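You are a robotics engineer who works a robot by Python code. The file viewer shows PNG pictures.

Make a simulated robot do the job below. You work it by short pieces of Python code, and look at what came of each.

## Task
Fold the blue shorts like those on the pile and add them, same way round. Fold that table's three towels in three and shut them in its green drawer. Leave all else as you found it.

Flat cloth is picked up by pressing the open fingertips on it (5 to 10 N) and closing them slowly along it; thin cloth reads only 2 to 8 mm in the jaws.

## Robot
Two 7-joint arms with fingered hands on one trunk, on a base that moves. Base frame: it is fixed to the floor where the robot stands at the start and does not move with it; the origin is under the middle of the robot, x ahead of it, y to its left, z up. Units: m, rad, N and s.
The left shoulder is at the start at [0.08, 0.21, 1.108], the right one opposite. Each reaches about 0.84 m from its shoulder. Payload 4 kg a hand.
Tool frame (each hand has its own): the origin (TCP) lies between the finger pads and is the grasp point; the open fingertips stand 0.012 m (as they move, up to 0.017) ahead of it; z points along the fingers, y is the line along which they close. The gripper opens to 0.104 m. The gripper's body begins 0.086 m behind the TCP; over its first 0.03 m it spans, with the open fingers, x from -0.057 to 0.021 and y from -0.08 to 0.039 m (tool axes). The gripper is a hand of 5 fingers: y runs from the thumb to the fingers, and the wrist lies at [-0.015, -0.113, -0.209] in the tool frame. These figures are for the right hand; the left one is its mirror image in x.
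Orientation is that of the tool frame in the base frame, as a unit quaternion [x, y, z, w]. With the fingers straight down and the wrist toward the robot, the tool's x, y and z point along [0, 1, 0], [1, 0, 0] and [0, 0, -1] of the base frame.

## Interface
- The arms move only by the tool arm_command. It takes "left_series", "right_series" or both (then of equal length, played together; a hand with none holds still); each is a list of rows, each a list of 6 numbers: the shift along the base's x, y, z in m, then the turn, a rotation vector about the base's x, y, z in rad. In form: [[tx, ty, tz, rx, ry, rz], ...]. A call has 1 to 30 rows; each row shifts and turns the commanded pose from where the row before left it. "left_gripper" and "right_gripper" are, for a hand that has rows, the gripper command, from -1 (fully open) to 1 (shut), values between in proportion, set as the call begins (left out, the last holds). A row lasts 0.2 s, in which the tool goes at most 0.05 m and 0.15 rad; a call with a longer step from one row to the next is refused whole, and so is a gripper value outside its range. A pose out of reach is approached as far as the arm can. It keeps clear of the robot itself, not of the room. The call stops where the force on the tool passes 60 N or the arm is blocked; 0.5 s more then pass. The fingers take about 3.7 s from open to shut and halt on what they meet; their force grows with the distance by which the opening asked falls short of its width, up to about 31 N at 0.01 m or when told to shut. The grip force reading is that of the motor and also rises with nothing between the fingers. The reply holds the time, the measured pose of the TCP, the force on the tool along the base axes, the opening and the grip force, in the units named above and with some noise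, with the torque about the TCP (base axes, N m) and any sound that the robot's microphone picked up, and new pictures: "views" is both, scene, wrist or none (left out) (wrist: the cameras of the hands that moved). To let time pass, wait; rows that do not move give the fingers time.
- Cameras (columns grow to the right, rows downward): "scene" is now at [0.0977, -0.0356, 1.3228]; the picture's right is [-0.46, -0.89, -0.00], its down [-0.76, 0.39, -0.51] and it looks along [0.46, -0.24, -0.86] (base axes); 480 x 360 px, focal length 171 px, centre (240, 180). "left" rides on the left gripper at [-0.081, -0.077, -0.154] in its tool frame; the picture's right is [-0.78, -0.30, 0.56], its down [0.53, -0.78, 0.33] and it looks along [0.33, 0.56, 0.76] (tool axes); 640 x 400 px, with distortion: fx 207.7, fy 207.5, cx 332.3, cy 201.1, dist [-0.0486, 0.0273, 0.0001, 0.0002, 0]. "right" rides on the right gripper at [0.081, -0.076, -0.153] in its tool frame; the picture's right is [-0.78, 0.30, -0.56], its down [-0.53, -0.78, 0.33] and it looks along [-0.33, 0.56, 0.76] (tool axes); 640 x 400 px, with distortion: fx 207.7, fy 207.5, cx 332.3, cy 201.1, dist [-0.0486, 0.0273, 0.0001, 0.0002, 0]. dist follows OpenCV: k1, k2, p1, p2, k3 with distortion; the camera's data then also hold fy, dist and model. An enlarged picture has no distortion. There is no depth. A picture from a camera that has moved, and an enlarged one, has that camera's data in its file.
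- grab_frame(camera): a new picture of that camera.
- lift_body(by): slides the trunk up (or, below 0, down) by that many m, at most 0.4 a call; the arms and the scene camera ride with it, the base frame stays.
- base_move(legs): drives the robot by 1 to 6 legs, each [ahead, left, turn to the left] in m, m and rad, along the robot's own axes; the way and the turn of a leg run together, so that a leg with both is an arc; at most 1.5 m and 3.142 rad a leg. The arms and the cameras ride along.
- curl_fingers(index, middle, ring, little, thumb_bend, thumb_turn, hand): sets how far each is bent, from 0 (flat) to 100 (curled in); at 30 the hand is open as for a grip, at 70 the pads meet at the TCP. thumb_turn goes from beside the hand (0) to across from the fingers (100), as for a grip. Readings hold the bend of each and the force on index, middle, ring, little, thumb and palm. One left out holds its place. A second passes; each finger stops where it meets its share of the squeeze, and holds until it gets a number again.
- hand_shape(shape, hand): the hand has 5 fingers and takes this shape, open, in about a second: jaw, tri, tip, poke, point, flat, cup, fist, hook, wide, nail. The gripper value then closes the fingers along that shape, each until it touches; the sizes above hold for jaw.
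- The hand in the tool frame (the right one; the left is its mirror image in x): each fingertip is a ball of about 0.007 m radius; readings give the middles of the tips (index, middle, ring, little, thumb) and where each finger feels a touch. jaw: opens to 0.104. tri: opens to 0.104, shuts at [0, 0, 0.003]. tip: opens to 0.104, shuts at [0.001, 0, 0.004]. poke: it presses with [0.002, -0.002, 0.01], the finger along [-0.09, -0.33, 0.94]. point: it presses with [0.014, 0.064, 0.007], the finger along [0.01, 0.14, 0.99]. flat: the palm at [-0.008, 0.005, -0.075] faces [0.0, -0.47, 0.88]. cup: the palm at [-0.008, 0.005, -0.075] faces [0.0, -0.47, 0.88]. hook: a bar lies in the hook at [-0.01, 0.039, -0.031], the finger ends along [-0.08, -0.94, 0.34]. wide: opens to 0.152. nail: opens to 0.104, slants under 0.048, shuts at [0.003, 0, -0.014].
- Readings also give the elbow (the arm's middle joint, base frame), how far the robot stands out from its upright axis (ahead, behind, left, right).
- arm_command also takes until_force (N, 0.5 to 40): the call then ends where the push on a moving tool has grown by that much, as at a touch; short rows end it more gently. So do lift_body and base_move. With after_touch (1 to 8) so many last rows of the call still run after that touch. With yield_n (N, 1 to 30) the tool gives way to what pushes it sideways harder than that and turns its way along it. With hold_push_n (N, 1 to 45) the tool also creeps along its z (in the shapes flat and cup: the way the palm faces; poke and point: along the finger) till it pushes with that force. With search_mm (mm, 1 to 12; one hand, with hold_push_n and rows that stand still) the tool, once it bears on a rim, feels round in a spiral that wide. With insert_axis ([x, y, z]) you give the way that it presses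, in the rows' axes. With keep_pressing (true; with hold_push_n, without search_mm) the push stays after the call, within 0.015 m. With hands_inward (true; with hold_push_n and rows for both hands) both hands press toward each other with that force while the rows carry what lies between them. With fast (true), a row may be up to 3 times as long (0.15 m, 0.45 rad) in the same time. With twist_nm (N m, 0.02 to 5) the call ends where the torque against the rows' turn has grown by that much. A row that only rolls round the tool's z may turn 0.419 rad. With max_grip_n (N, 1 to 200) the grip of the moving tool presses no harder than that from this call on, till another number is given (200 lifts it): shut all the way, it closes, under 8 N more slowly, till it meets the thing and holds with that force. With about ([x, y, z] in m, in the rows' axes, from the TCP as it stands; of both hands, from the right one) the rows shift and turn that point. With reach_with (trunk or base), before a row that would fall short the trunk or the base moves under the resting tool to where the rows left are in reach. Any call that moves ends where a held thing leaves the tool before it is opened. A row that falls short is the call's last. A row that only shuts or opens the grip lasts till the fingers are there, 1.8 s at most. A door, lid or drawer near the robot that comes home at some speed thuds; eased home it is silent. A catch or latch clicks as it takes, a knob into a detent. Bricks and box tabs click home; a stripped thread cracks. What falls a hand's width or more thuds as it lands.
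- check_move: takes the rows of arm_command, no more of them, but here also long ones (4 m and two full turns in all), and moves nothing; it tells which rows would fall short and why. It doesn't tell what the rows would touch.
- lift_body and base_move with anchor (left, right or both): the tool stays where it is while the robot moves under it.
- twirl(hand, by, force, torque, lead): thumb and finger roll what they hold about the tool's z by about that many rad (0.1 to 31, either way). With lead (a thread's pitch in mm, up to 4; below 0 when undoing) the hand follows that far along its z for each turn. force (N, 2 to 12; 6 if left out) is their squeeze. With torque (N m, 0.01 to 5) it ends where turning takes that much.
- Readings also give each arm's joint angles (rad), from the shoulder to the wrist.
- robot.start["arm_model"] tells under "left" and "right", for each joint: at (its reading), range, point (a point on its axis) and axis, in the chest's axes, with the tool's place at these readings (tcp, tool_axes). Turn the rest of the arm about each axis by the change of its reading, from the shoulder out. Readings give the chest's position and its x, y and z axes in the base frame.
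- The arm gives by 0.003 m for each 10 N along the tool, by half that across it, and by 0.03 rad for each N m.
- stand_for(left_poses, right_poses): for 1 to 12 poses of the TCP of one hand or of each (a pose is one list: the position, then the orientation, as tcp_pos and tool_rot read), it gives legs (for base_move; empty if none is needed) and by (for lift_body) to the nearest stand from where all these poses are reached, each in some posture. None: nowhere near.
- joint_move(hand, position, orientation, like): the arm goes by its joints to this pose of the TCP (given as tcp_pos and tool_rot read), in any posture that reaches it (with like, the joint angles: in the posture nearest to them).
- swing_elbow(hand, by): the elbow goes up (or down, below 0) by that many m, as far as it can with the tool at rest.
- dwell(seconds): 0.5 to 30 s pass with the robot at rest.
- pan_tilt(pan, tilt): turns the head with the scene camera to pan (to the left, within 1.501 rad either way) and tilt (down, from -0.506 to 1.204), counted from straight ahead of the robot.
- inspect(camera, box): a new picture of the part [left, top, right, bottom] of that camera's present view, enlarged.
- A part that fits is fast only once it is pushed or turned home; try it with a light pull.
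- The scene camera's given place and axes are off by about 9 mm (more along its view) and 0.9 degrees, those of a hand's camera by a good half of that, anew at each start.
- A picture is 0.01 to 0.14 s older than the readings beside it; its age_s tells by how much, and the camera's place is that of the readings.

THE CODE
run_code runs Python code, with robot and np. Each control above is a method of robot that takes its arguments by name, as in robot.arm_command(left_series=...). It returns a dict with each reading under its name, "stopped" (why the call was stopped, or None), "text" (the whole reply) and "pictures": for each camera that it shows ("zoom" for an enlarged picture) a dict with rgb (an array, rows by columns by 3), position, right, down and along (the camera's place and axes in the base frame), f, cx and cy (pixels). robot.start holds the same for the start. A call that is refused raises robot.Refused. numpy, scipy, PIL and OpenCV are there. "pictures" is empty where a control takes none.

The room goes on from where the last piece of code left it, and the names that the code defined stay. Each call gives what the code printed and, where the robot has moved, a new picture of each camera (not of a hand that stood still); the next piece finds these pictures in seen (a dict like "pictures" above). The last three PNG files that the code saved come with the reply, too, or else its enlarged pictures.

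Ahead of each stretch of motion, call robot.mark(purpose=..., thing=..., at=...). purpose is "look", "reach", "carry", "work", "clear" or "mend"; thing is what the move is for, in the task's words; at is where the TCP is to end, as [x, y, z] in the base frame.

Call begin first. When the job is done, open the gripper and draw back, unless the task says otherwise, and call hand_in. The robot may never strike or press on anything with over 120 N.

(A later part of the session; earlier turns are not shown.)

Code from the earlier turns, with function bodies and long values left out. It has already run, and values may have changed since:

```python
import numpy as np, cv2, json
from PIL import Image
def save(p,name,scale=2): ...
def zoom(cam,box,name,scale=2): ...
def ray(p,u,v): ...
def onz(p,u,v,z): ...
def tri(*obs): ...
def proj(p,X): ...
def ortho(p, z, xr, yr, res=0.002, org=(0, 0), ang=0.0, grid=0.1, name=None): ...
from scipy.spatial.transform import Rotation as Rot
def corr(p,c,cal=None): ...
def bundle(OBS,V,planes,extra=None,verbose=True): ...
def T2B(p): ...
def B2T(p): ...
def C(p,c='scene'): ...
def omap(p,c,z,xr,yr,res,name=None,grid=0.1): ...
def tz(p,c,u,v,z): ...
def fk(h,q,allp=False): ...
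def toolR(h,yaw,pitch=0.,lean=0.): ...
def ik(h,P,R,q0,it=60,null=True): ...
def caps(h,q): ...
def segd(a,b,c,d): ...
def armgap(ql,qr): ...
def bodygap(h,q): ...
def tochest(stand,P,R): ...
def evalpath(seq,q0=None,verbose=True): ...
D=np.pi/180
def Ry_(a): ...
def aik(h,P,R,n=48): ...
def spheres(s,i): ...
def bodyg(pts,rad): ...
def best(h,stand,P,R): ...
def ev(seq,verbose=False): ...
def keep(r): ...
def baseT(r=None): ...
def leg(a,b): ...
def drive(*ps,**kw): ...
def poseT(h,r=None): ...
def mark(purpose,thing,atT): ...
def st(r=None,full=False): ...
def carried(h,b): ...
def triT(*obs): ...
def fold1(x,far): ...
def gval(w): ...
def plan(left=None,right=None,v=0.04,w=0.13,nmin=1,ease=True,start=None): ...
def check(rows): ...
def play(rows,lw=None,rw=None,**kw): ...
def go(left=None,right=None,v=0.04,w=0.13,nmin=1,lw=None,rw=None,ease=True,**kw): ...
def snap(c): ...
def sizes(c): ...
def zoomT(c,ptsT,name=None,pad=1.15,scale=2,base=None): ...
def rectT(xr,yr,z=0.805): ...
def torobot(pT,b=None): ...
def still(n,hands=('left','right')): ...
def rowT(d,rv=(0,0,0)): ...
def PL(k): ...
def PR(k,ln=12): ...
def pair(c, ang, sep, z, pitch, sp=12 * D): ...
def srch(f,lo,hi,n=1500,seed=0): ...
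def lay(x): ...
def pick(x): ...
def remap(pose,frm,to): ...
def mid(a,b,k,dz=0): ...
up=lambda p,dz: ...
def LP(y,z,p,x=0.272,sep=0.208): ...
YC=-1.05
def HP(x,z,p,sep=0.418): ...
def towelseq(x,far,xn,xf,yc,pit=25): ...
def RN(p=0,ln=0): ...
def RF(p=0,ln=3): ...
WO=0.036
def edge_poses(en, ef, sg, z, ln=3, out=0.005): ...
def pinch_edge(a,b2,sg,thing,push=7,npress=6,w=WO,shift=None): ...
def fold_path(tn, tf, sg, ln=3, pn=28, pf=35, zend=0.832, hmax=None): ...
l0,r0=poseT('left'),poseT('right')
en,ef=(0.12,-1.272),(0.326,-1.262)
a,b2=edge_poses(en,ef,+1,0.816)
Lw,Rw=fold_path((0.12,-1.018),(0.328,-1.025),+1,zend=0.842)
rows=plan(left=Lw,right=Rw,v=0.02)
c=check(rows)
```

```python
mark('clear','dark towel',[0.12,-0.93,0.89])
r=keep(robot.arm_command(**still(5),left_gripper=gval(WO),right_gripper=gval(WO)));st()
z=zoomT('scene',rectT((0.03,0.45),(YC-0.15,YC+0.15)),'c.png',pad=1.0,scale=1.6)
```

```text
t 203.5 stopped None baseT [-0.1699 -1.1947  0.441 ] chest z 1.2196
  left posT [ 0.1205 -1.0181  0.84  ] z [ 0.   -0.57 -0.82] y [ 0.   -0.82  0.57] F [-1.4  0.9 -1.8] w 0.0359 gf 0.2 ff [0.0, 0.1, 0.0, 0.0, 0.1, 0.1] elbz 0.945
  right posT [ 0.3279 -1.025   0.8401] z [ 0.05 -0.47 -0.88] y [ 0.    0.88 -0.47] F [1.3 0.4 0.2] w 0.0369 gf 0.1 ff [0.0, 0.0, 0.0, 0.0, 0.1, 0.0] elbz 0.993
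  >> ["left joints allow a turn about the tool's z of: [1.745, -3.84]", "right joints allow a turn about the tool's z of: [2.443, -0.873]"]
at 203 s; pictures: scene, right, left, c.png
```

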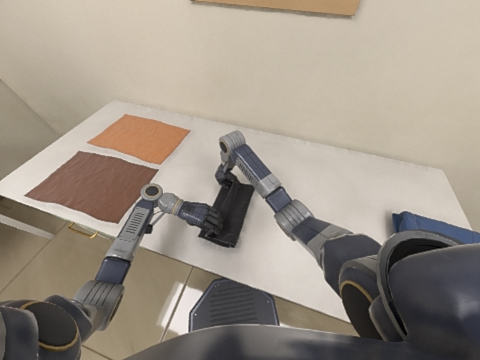

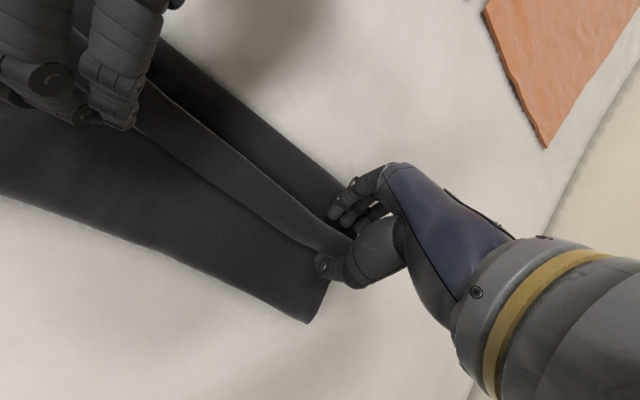

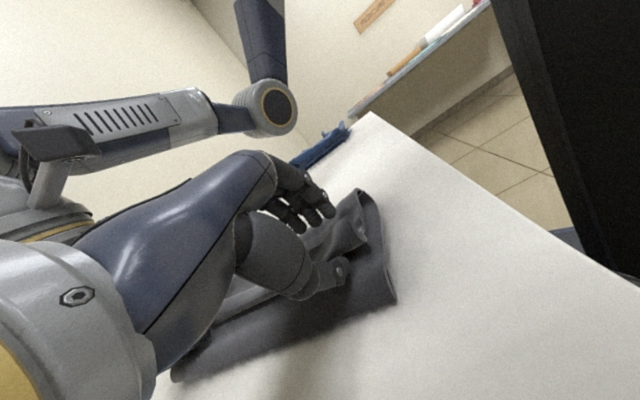

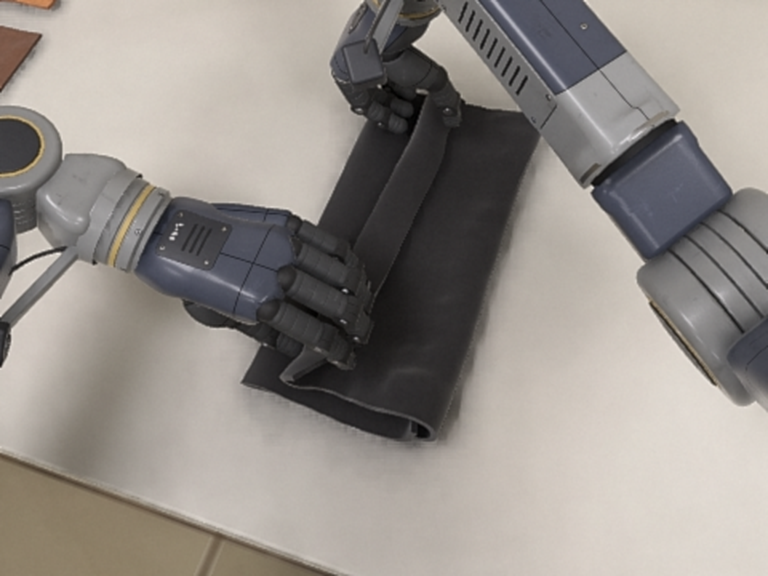

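```python
mark('work','dark towel, brush the edge flat',[0.12,-0.93,0.833])
r=go(left=[([0.125,-1.03,0.843],RN(-10)),([0.125,-1.032,0.832],RN(0))],right=[([0.322,-1.036,0.843],RF(-8)),([0.32,-1.038,0.831],RF(0))],v=0.015)
r=go(left=[([0.125,-0.985,0.831],RN(0)),([0.125,-0.94,0.832],RN(0)),([0.125,-0.915,0.88],RN(0))],right=[([0.32,-0.99,0.83],RF(0)),([0.32,-0.945,0.831],RF(0)),([0.32,-0.92,0.88],RF(0))],v=0.014);st()
z=zoomT('scene',rectT((0.03,0.45),(YC-0.15,YC+0.15)),'c.png',pad=1.0,scale=1.8)
zoom('left',[250,100,480,330],'b.png',1.2)
omap(z,'scene',0.82,(0.03,0.42),(-1.2,-0.9),0.0008,'o.png',grid=0.05);
```

```text
t 209.4 stopped None baseT [-0.1699 -1.1947  0.441 ] chest z 1.2196
  left posT [ 0.1263 -0.9152  0.8791] z [ 0. -0. -1.] y [ 0. -1.  0.] F [-0.7  1.5 -1.6] w 0.0359 gf 0.0 ff [0.0, 0.0, 0.0, 0.0, 0.0, 0.0] elbz 0.989
  right posT [ 0.319  -0.9195  0.8798] z [ 0.05 -0.01 -1.  ] y [ 0.    1.   -0.01] F [-0.1  0.1 -0.9] w 0.0369 gf 0.0 ff [0.0, 0.0, 0.0, 0.0, 0.0, 0.1] elbz 0.984
  >> ["left joints allow a turn about the tool's z of: [2.269, -4.014]", "right joints allow a turn about the tool's z of: [2.618, -1.047]"]
at 209 s; pictures: scene, right, left, c.png, b.png, o.png
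```

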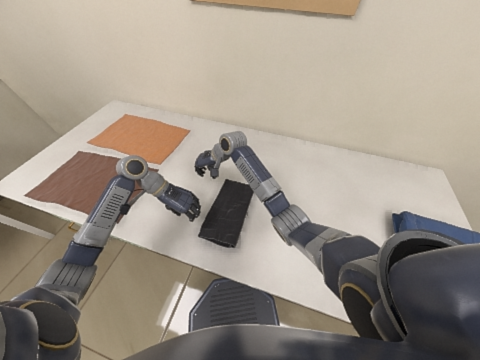

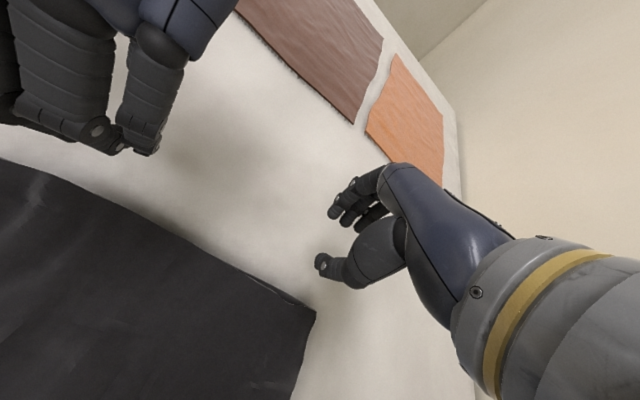

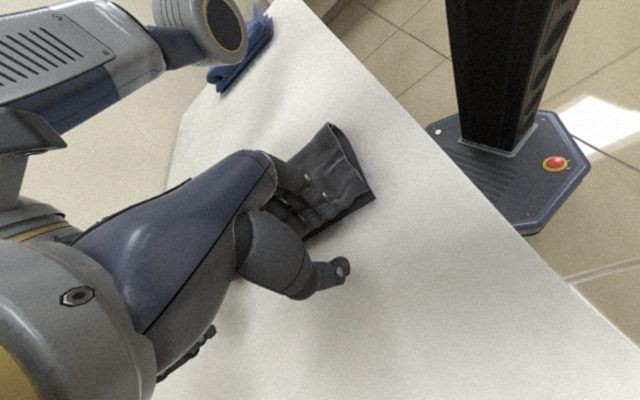

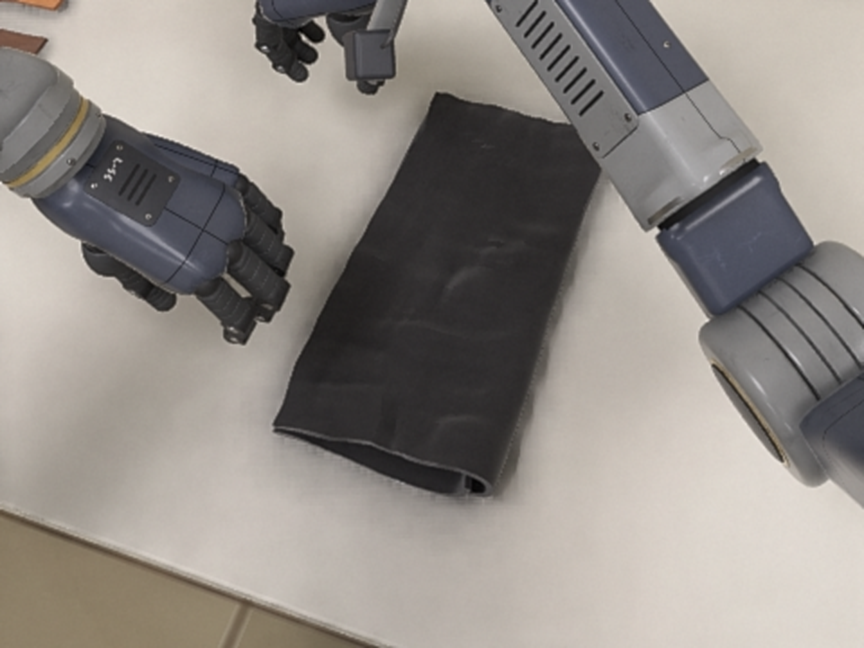

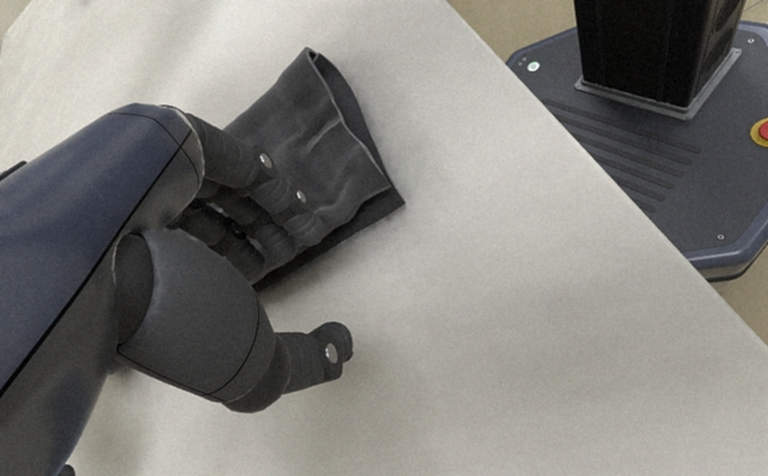

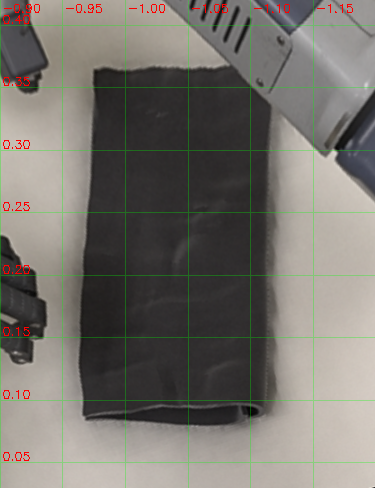

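```python
Zt=zoomT('scene',rectT((0.0,0.7),(-0.7,-0.15)),pad=1.0)
omap(Zt,'scene',0.806,(-0.05,0.72),(-0.72,-0.12),0.0008,'o.png',grid=0.05)
SB=(-0.22,-0.555,25*D)
mark('reach','brown towel, left end',[0.055,-0.21,0.87])
drive(SB);st()
```

```text
legs [[ 0.226  0.6   -0.005]] -> [-0.2219 -0.5547  0.438 ] stopped None
t 213.1 stopped None baseT [-0.2219 -0.5547  0.438 ] chest z 1.2196
  left posT [ 0.0735 -0.2772  0.8795] z [ 0.  0. -1.] y [-0.01 -1.   -0.  ] F [0.  1.5 0.7] w 0.0359 gf 0.1 ff [0.0, 0.0, 0.0, 0.0, 0.0, 0.0] elbz 0.989
  right posT [ 0.267  -0.2826  0.8802] z [ 0.05 -0.   -1.  ] y [ 0.01  1.   -0.  ] F [1.4 1.6 0. ] w 0.0369 gf 0.0 ff [0.0, 0.0, 0.0, 0.0, 0.0, 0.0] elbz 0.984
at 213 s; pictures: scene, right, left, o.png
```

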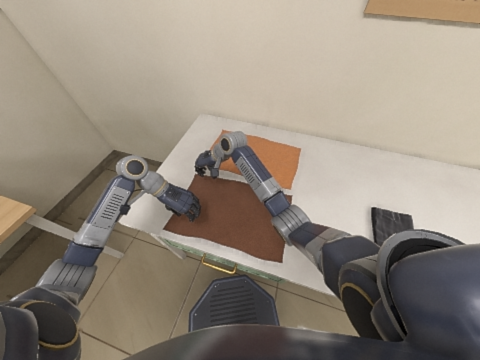

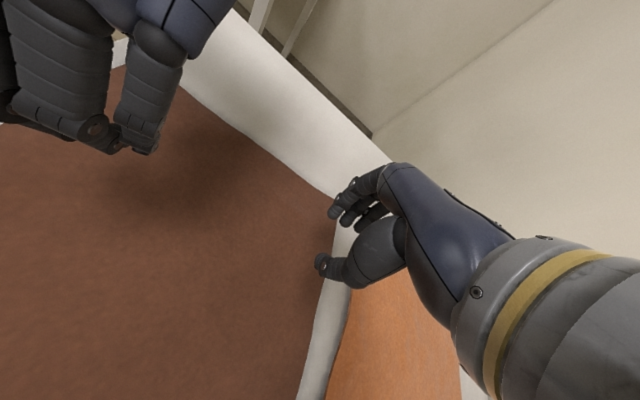

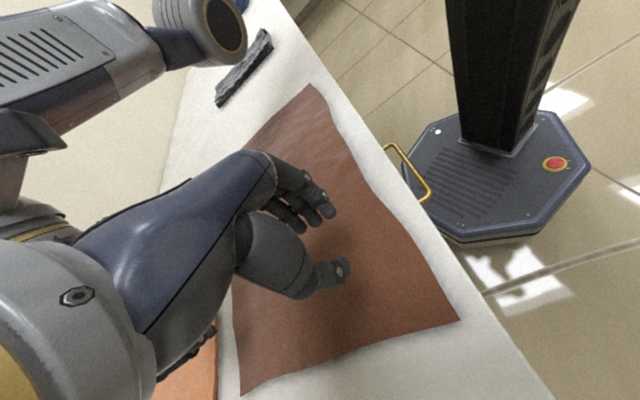

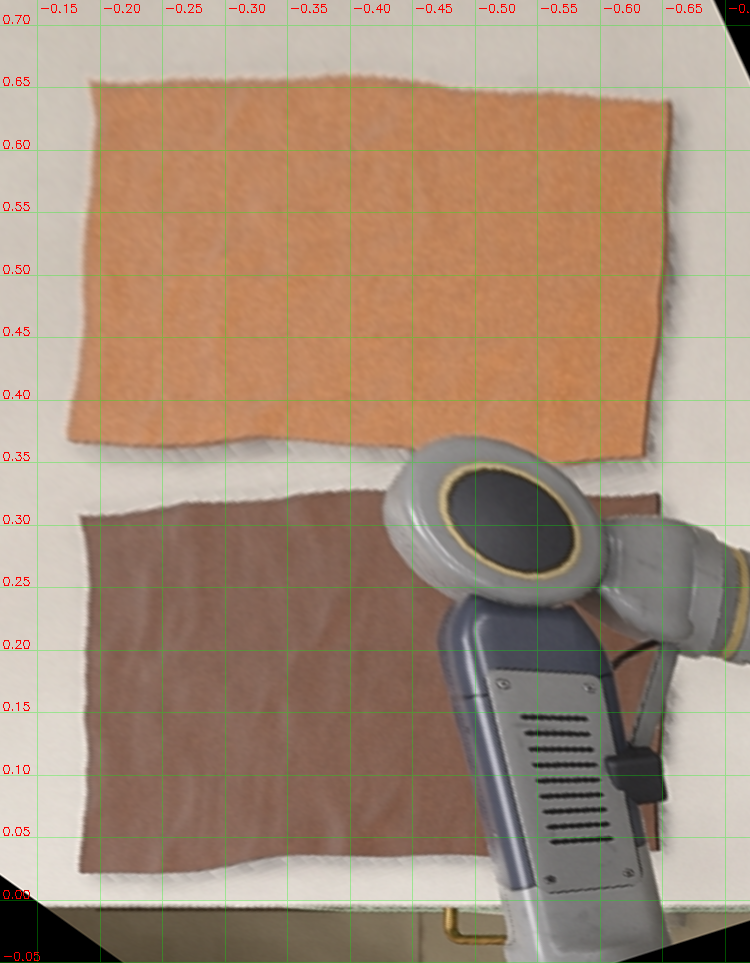

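```python
en,ef=(0.053,-0.188),(0.27,-0.191)
a,b2=edge_poses(en,ef,-1,0.816,out=0.007)
mark('reach','brown towel, left end',a[0])
go(left=[up(a,0.03)],right=[up(b2,0.03)],v=0.03)
pinch_edge(a,b2,-1,'brown towel, left end');st()
Lw,Rw=fold_path((0.065,-0.433),(0.284,-0.433),-1,pf=40)
rows=plan(left=Lw,right=Rw,v=0.02)
c=check(rows)
zoom('left',[250,160,420,310],'a.png',1.0);zoom('right',[260,160,430,310],'b.png',1.0);
```

```text
pressed [(np.float64(0.8139), 6.0), (np.float64(0.8144), 7.1)]
t 220.1 stopped None baseT [-0.2218 -0.5545  0.438 ] chest z 1.2198
  left posT [ 0.0533 -0.2233  0.8148] z [ 0.  0. -1.] y [ 0. -1. -0.] F [1.7 2.5 5.2] w 0.0 gf 30.8 ff [0.0, 0.0, 0.0, 0.0, 0.0, 0.0] elbz 0.985
  right posT [ 0.27   -0.2258  0.815 ] z [ 0.05  0.   -1.  ] y [0.01 1.   0.  ] F [-0.9 -0.2  6.9] w 0.0 gf 30.9 ff [0.1, 0.0, 0.0, 0.0, 0.1, 0.1] elbz 1.001
  >> ["left joints allow a turn about the tool's z of: [2.094, -2.618]", "right joints allow a turn about the tool's z of: [1.92, -0.524]"]
check: 17 rows; every row is in reach
left fingertips at the last pose, as now bent (base frame): [[0.427, -0.471, 0.823], [0.442, -0.475, 0.823], [0.459, -0.475, 0.828], [0.474, -0.486, 0.838], [0.435, -0.459, 0.831]]
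right fingertips at the last pose, as now bent (base frame): [[0.643, -0.501, 0.828], [0.659, -0.505, 0.828], [0.675, -0.515, 0.829], [0.689, -0.524, 0.84], [0.647, -0.513, 0.82]]
at 220 s; pictures: scene, right, left, a.png, b.png
```

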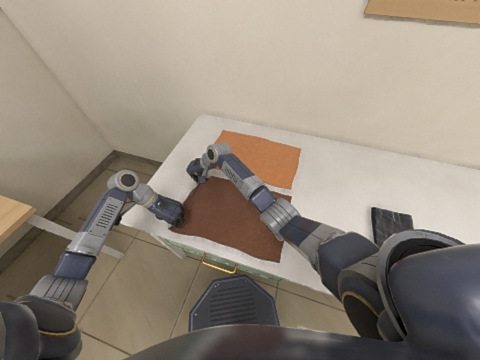

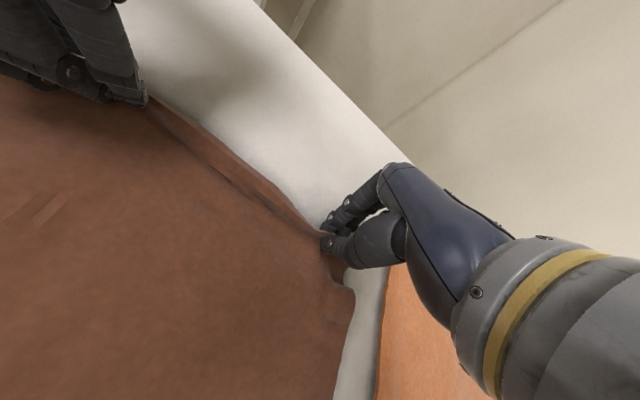

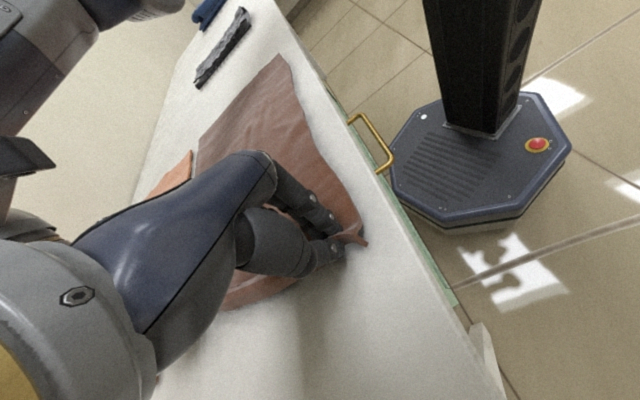

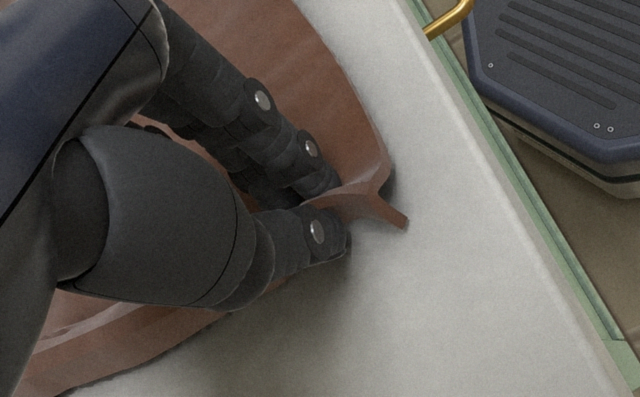

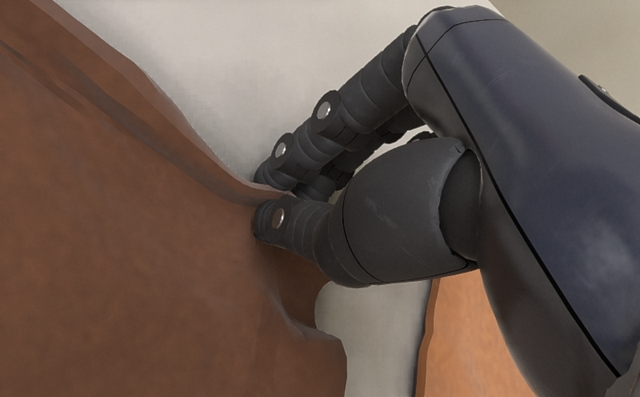

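```python
Lw,Rw=fold_path((0.065,-0.433),(0.284,-0.433),-1,pf=38,zend=0.833)
mark('work','brown towel, fold the left third in',Lw[-1][0])
play(plan(left=Lw,right=Rw,v=0.02))
mark('clear','brown towel',Lw[-1][0])
r=keep(robot.arm_command(**still(5),left_gripper=gval(WO),right_gripper=gval(WO)));st()
```

```text
t 226.8 stopped None baseT [-0.2218 -0.5545  0.438 ] chest z 1.2196
  left posT [ 0.0646 -0.4322  0.8299] z [-0.01  0.47 -0.88] y [-0.   -0.88 -0.47] F [ 2.5 -0.1  2.5] w 0.0372 gf 0.1 ff [0.0, 0.1, 0.0, 0.0, 0.0, 0.0] elbz 1.014
  right posT [ 0.2838 -0.4348  0.8294] z [ 0.05  0.61 -0.79] y [0.   0.79 0.61] F [-0.7  0.1  2.8] w 0.0367 gf 0.0 ff [0.1, 0.1, 0.0, 0.1, 0.0, 0.0] elbz 0.924
  >> ["left joints allow a turn about the tool's z of: [2.443, -2.094]", "right joints allow a turn about the tool's z of: [4.014, -2.094]"]
at 227 s; pictures: scene, right, left
```

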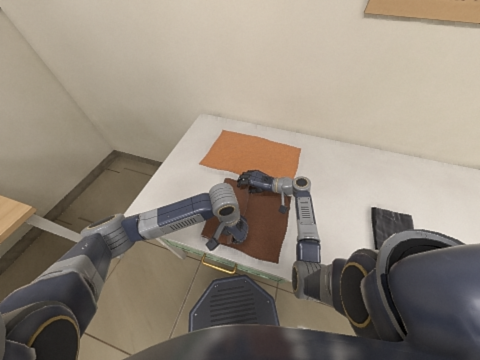

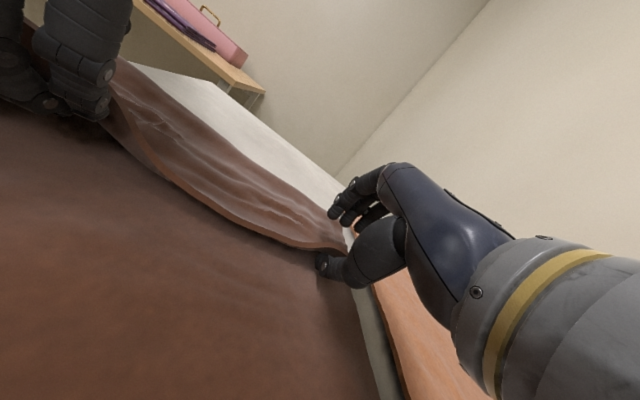

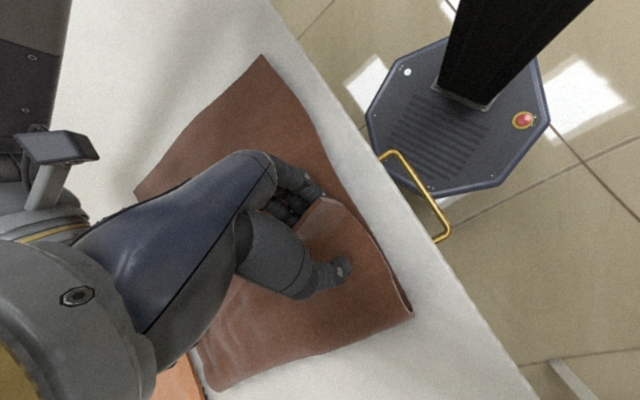

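```python
en,ef=(0.072,-0.646),(0.287,-0.647)
a,b2=edge_poses(en,ef,+1,0.855,out=0.007)
l0,r0=poseT('left'),poseT('right')
rows=plan(left=[(l0[0]+[0,-0.01,0.009],RN(27)),(l0[0]+[0,-0.04,0.02],RN(24)),(l0[0]+[0,-0.10,0.045],RN(12)),a],right=[(r0[0]+[0,-0.01,0.009],RF(37)),(r0[0]+[0,-0.04,0.02],RF(33)),(r0[0]+[0,-0.10,0.045],RF(15)),b2],v=0.022)
c=check(rows)
if 'every row is in reach' in c['text']:
    mark('reach','brown towel, right end',a[0])
    play(rows);st()
    L1_,R1_=snap('left'),snap('right');z=zoomT('scene',rectT((0.0,0.35),(-0.68,-0.3)),None,pad=1.0,scale=1.6)
    Image.fromarray(np.hstack([omap(p,c,zz,(-0.02,0.37),(-0.68,-0.30),0.0008,grid=0.05) for p,c,zz in ((z,'scene',0.812),(L1_,'left',0.807),(R1_,'right',0.807))])).save('o.png')
```

```text
check: 11 rows; every row is in reach
left fingertips at the last pose, as now bent (base frame): [[0.396, -0.688, 0.851], [0.412, -0.691, 0.851], [0.429, -0.694, 0.855], [0.443, -0.699, 0.867], [0.41, -0.639, 0.852]]
right fingertips at the last pose, as now bent (base frame): [[0.616, -0.676, 0.85], [0.633, -0.679, 0.851], [0.649, -0.681, 0.856], [0.664, -0.682, 0.869], [0.613, -0.727, 0.852]]
t 230.2 stopped None baseT [-0.2218 -0.5545  0.438 ] chest z 1.2194
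  left posT [ 0.0718 -0.6285  0.855 ] z [-0.    0.01 -1.  ] y [-0.   -1.   -0.01] F [-0.6  1.5  0.8] w 0.0372 gf 0.0 ff [0.0, 0.0, 0.0, 0.0, 0.0, 0.0] elbz 0.993
  right posT [ 0.2873 -0.6283  0.8549] z [ 0.05 -0.   -1.  ] y [-0.01  1.   -0.  ] F [0.8 0.2 0.9] w 0.0369 gf 0.1 ff [0.0, 0.1, 0.1, 0.0, 0.0, 0.1] elbz 0.931
  >> ["left joints allow a turn about the tool's z of: [0.524, -1.745]", "right joints allow a turn about the tool's z of: [1.92, -2.618]"]
at 230 s; pictures: scene, right, left, o.png
```

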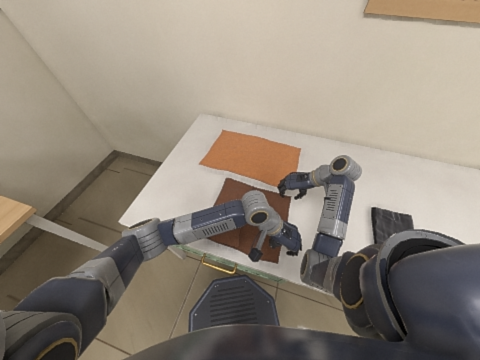

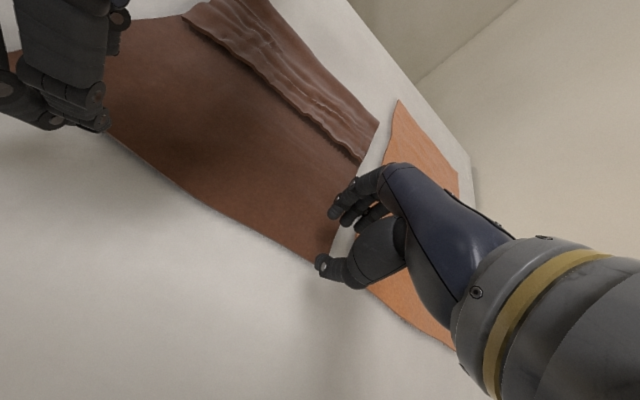

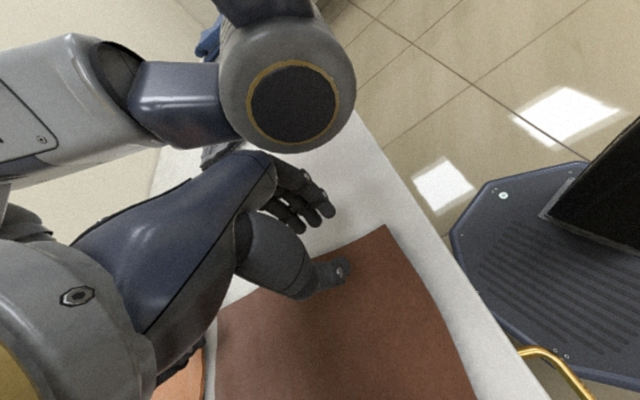

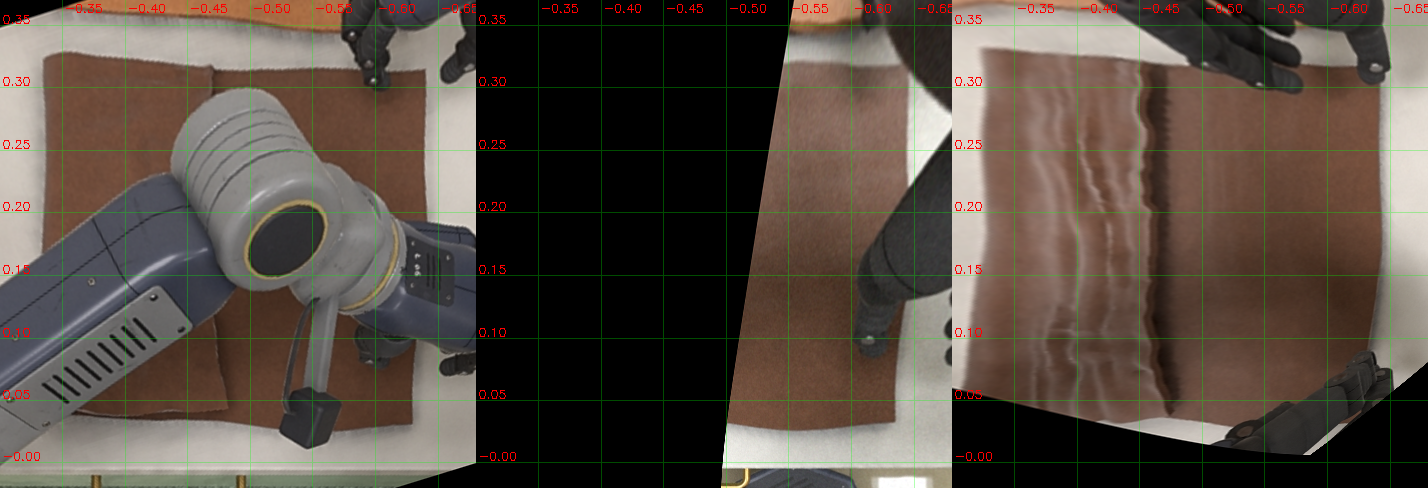

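```python
en,ef=(0.064,-0.635),(0.279,-0.644)
a,b2=edge_poses(en,ef,+1,0.816,out=0.007)
pinch_edge(a,b2,+1,'brown towel, right end');st()
Lw,Rw=fold_path((0.069,-0.385),(0.286,-0.381),+1,zend=0.843,pf=38)
rows=plan(left=Lw,right=Rw,v=0.02)
c=check(rows)
if 'every row is in reach' in c['text']:
    mark('work','brown towel, fold the right third over',Lw[-1][0])
    play(rows)
    mark('clear','brown towel',Lw[-1][0])
    r=keep(robot.arm_command(**still(5),left_gripper=gval(WO),right_gripper=gval(WO)));st()
    z=zoomT('scene',rectT((0.0,0.38),(-0.55,-0.28)),'c.png',pad=1.0,scale=1.6)
```

```text
pressed [(np.float64(0.8137), 7.8), (np.float64(0.8144), 8.4)]
t 235.1 stopped None baseT [-0.2218 -0.5545  0.438 ] chest z 1.2194
  left posT [ 0.0654 -0.6007  0.814 ] z [ 0. -0. -1.] y [-0. -1.  0.] F [ 3.  -0.4  6. ] w 0.0 gf 31.4 ff [0.0, 0.1, 0.0, 0.0, 0.1, 0.0] elbz 0.975
  right posT [ 0.2789 -0.6087  0.8147] z [ 0.06  0.   -1.  ] y [0. 1. 0.] F [-0.9  0.   6.4] w 0.0 gf 30.5 ff [0.0, 0.0, 0.0, 0.0, 0.0, 0.0] elbz 0.925
  >> ["left joints allow a turn about the tool's z of: [1.92, -1.92]", "right joints allow a turn about the tool's z of: [2.793, -2.618]"]
check: 18 rows; every row is in reach
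left fingertips at the last pose, as now bent (base frame): [[0.437, -0.432, 0.842], [0.456, -0.434, 0.84], [0.472, -0.43, 0.84], [0.487, -0.425, 0.851], [0.446, -0.421, 0.834]]
right fingertips at the last pose, as now bent (base frame): [[0.654, -0.457, 0.835], [0.67, -0.46, 0.836], [0.687, -0.463, 0.841], [0.701, -0.458, 0.852], [0.656, -0.469, 0.843]]
t 241.6 stopped None baseT [-0.2218 -0.5545  0.438 ] chest z 1.2197
  left posT [ 0.0678 -0.3841  0.8405] z [-0.01 -0.62 -0.79] y [ 0.   -0.79  0.62] F [ 0.1 -0.1  0.8] w 0.0364 gf 0.0 ff [0.0, 0.1, 0.0, 0.0, 0.1, 0.0] elbz 0.945
  right posT [ 0.2854 -0.3812  0.8407] z [ 0.05 -0.47 -0.88] y [ 0.    0.88 -0.47] F [1.  1.5 0.2] w 0.0377 gf 0.0 ff [0.0, 0.1, 0.0, 0.0, 0.0, 0.1] elbz 0.996
  >> ["left joints allow a turn about the tool's z of: [1.571, -3.84]", "right joints allow a turn about the tool's z of: [2.443, -0.873]"]
at 242 s; pictures: scene, right, left, c.png
```

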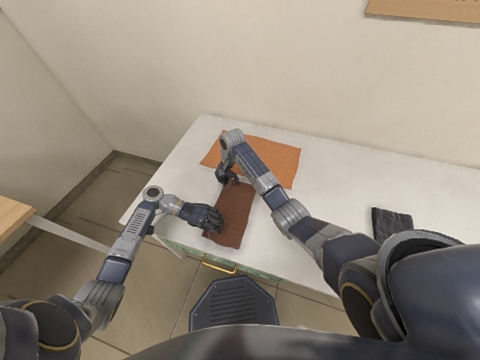

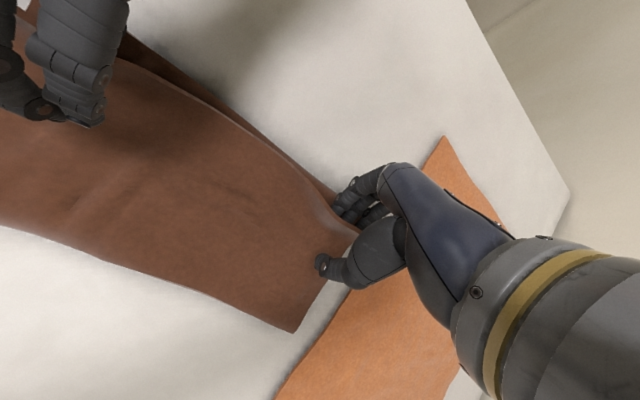

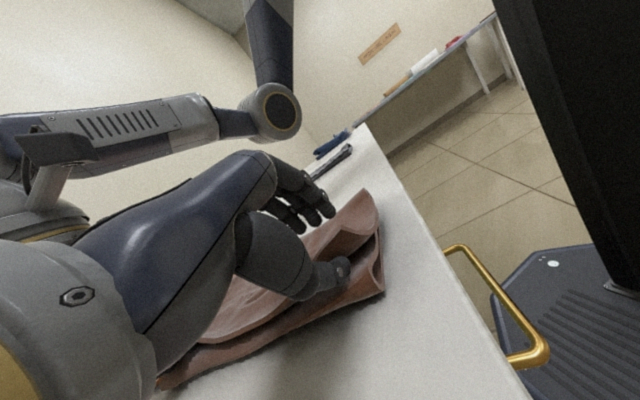

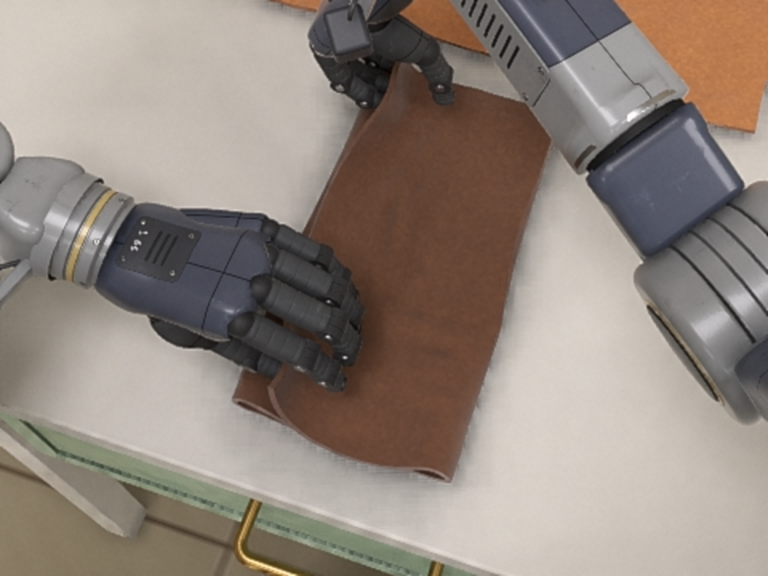

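```python
Lc=snap('left');b=baseT()
im=Lc['rgb'].copy()
for xx,col in ((0.1,(255,0,0)),(0.0,(0,255,0)),(-0.1,(0,0,255))):
    for zz in np.arange(0.7,1.25,0.05):
        pT=Rot.from_euler('z',b[2]).apply([xx,0,zz])+[b[0],b[1],0];u,v=proj(corr(Lc,'left'),T2B(pT))[0]
        if np.isfinite(u) and 0<u<640 and 0<v<400: cv2.circle(im,(int(u),int(v)),2,col,-1);cv2.putText(im,'%.2f'%zz,(int(u)+3,int(v)),0,0.35,col,1)
Image.fromarray(im).resize((960,600)).save('a.png')
l0,r0=poseT('left'),poseT('right')
mark('clear','brown towel',[0.08,-0.29,0.89])
r=go(left=[(l0[0]+[0,0.012,0.007],RN(-37)),(l0[0]+[0,0.045,0.018],RN(-33)),(l0[0]+[0.01,0.10,0.06],RN(-8))],right=[(r0[0]+[0,0.012,0.007],RF(-27)),(r0[0]+[0,0.045,0.018],RF(-24)),(r0[0]+[0.01,0.10,0.06],RF(-5))],v=0.02)
z=zoomT('scene',rectT((0.0,0.38),(-0.55,-0.28)),'c.png',pad=1.0,scale=1.6)
for far in ('right',):
    x=srch(lambda x:towelseq(x,far,0.395,0.61,-0.415),[-0.25,-0.35,10,1.12,0,84,84],[-0.075,0.35,55,1.30,12,96,96],2500)
```

```text
best (-1, array([-0.1385, -0.1611, 11.8438,  1.123 ,  9.7592, 94.9531, 91.2796]))
unreachable False True
unreachable False True
unreachable False True
unreachable False True
unreachable False True
unreachable False True
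at 244 s; pictures: scene, right, left, a.png, c.png
```

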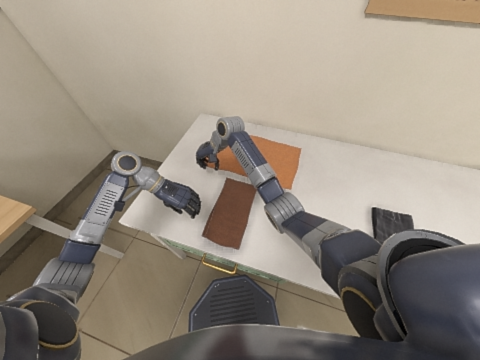

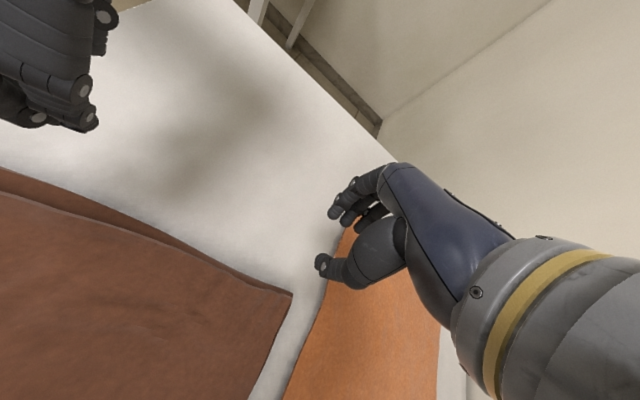

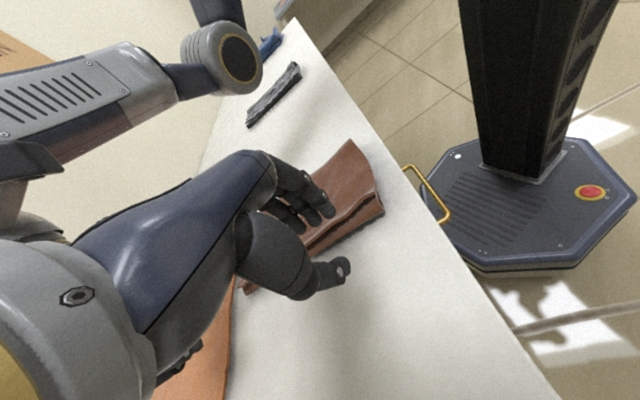

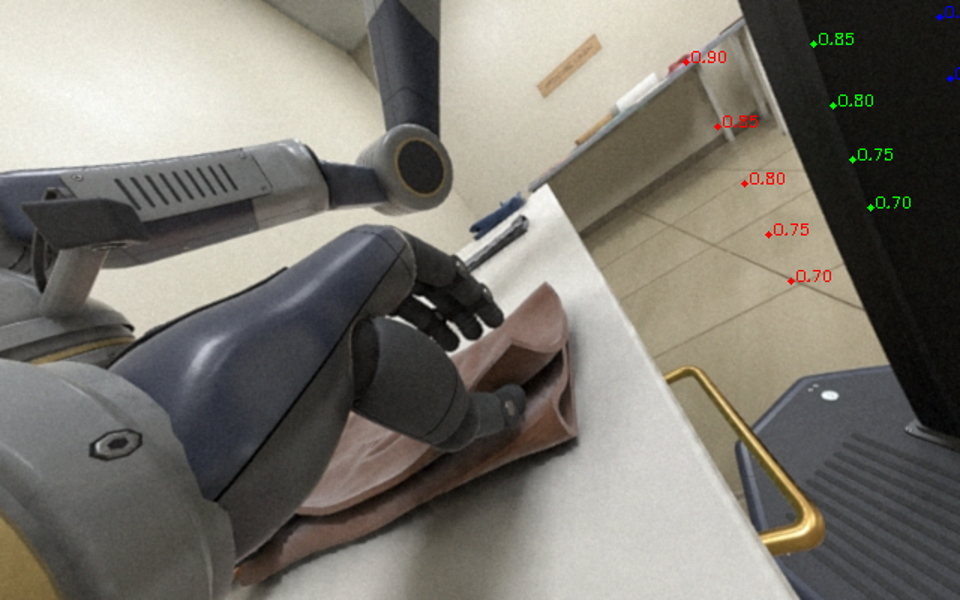

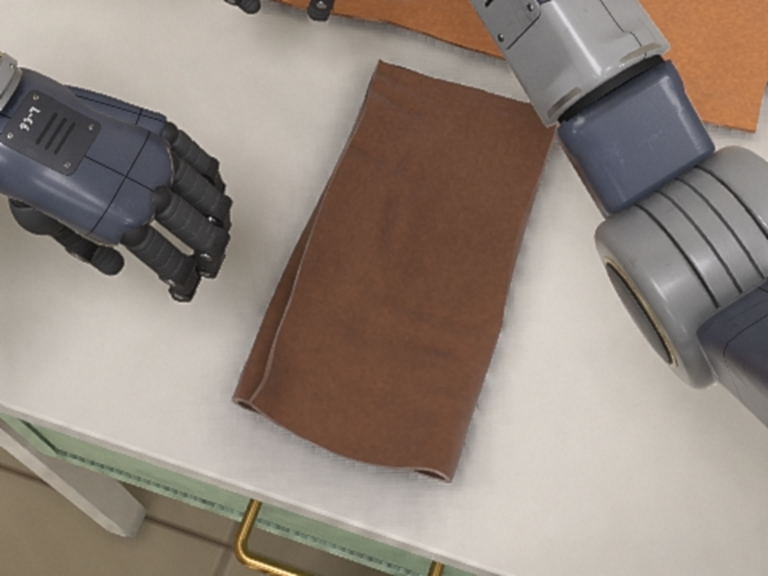

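```python
def oseq(x,sg):
    X0,Y0,psi,zc,ln=x;s=(X0,Y0,psi*D,zc);seq=[]
    ys=((-0.195,-0.21),(-0.32,-0.33),(-0.425,-0.435)) if sg<0 else ((-0.62,-0.635),(-0.49,-0.51),(-0.375,-0.39))
    for (yn,yf),z_,k in zip(ys,(0.812,0.91,0.835),(0,0.33,1)):
        pp=k*-sg
        seq.append((s,([0.395,yn,z_],RN(pp*(28 if sg<0 else 38))),([0.612,yf,z_],RF(pp*(38 if sg<0 else 28),ln))))
    return seq
for sg in (-1,1):
    x=srch(lambda x:oseq(x,sg),[-0.09,-0.7,15,1.16,3],[-0.08,-0.2,40,1.22,9],1500)
```

```text
best (np.float64(0.03655112863038583), array([-0.08  , -0.4596, 32.4033,  1.16  ,  9.    ]))
d0.577 m0.35 ph0.4 ez1.01 bg0.07 [-0.2  1.1 -0.4  0.4  1.  -1.7 -1.8] | d0.582 m0.65 ph0.4 ez1.02 bg0.09 [ 0.1  1.2 -0.4  0.4  0.9 -1.1 -1.2] gap 0.079
d0.537 m0.30 ph0.6 ez1.04 bg0.06 [-0.3  1.2 -0.7  0.8  1.1 -1.7 -1.2] | d0.512 m0.64 ph0.4 ez0.98 bg0.11 [ 0.6  1.  -0.5  1.   1.1 -1.4 -1.2] gap 0.080
d0.574 m0.44 ph0.5 ez1.04 bg0.02 [-0.8  1.2 -0.5  0.5  0.6 -1.6 -1.1] | d0.550 m0.60 ph0.4 ez0.94 bg0.11 [ 0.9  0.8 -0.5  0.7  1.7 -1.4 -1.8] gap 0.088
best (np.float64(0.03618505608464437), array([-0.081 , -0.4774, 23.5443,  1.1644,  9.    ]))
d0.582 m0.64 ph0.5 ez1.03 bg0.02 [-0.8  1.2 -0.5  0.4  1.  -1.2 -1.2] | d0.550 m0.47 ph0.4 ez0.98 bg0.11 [ 0.8  1.  -0.5  0.7  1.  -1.5 -1.7] gap 0.075
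d0.515 m0.50 ph0.4 ez0.99 bg0.05 [-0.4  1.  -0.5  0.9  1.2 -1.5 -1.1] | d0.523 m0.36 ph0.4 ez1.01 bg0.11 [ 0.5  1.1 -0.4  0.9  0.9 -1.6 -1.3] gap 0.085
d0.564 m0.41 ph0.4 ez0.96 bg0.07 [-0.1  0.9 -0.5  0.6  1.7 -1.6 -1.7] | d0.582 m0.61 ph0.4 ez1.05 bg0.09 [ 0.   1.2 -0.4  0.4  0.5 -1.4 -1.1] gap 0.086
at 244 s; pictures: none, as the robot has not moved
```

```python
SO=(-0.065,-0.467,28*D)
for sg in (-1,1): ev(oseq((SO[0],SO[1],28,1.16,9),sg),True)
mark('reach','orange towel, left end',[0.395,-0.195,0.85])
drive(SO)
en,ef=(0.397,-0.179),(0.615,-0.195)
a,b2=edge_poses(en,ef,-1,0.915,ln=9,out=0.007)
rows=plan(left=[a],right=[b2],v=0.035)
c=check(rows)
if 'every row is in reach' in c['text']:
    play(rows);keep(robot.lift_body(by=-0.06));st()
    L1_,R1_=snap('left'),snap('right')
    Image.fromarray(np.hstack([omap(p,c,0.806,(0.33,0.7),(-0.35,-0.12),0.0006,grid=0.025) for p,c in ((L1_,'left'),(R1_,'right'))])).save('o.png')
```

```text
d0.548 m0.31 ph0.5 ez0.99 bg0.08 [ 0.   1.  -0.6  0.7  1.1 -1.7 -1.6] | d0.588 m0.56 ph0.4 ez1.03 bg0.08 [ 0.   1.2 -0.4  0.3  0.9 -1.  -1.2] gap 0.079
d0.505 m0.30 ph0.7 ez1.03 bg0.08 [-0.1  1.2 -0.8  1.   1.2 -1.7 -1.1] | d0.513 m0.66 ph0.4 ez0.98 bg0.10 [ 0.4  1.  -0.5  1.   1.1 -1.3 -1.1] gap 0.080
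d0.543 m0.32 ph0.4 ez1.00 bg0.03 [-0.7  1.1 -0.5  0.8  0.5 -1.7 -1.1] | d0.544 m0.64 ph0.4 ez0.94 bg0.10 [ 0.8  0.8 -0.5  0.7  1.7 -1.4 -1.7] gap 0.088
d0.586 m0.59 ph0.9 ez1.05 bg0.02 [-0.8  1.2 -1.   0.3  1.5 -1.1 -1.1] | d0.528 m0.39 ph0.4 ez0.96 bg0.11 [ 1.   0.9 -0.5  0.9  1.  -1.6 -1.7] gap 0.062
d0.518 m0.50 ph0.4 ez0.98 bg0.04 [-0.5  1.  -0.5  0.9  1.2 -1.5 -1.1] | d0.493 m0.30 ph0.5 ez0.99 bg0.11 [ 0.7  1.  -0.5  1.1  0.9 -1.7 -1.2] gap 0.085
d0.562 m0.42 ph0.4 ez0.95 bg0.06 [-0.2  0.9 -0.5  0.6  1.7 -1.6 -1.7] | d0.547 m0.45 ph0.4 ez1.00 bg0.09 [ 0.2  1.1 -0.4  0.7  0.5 -1.6 -1.1] gap 0.086
legs [[0.179 0.008 0.051]] -> [-0.0715 -0.4676  0.49  ] stopped None
check: 7 rows; every row is in reach
left fingertips at the last pose, as now bent (base frame): [[0.791, -0.32, 0.911], [0.808, -0.323, 0.911], [0.825, -0.326, 0.915], [0.839, -0.331, 0.927], [0.806, -0.271, 0.912]]
right fingertips at the last pose, as now bent (base frame): [[1.012, -0.325, 0.91], [1.029, -0.328, 0.913], [1.044, -0.331, 0.919], [1.058, -0.331, 0.933], [1.009, -0.376, 0.912]]
t 250.3 stopped None baseT [-0.0715 -0.4676  0.49  ] chest z 1.1594
  left posT [ 0.3975 -0.1962  0.8556] z [ 0.  0. -1.] y [ 0. -1.  0.] F [0.4 0.4 0.2] w 0.0364 gf 0.2 ff [0.0, 0.0, 0.0, 0.1, 0.0, 0.0] elbz 1.032
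  right posT [ 0.6154 -0.2129  0.8557] z [ 0.16  0.   -0.99] y [-0.  1.  0.] F [-1.1  0.9  1. ] w 0.0377 gf 0.1 ff [0.1, 0.1, 0.1, 0.1, 0.1, 0.0] elbz 1.031
at 250 s; pictures: scene, right, left, o.png
```

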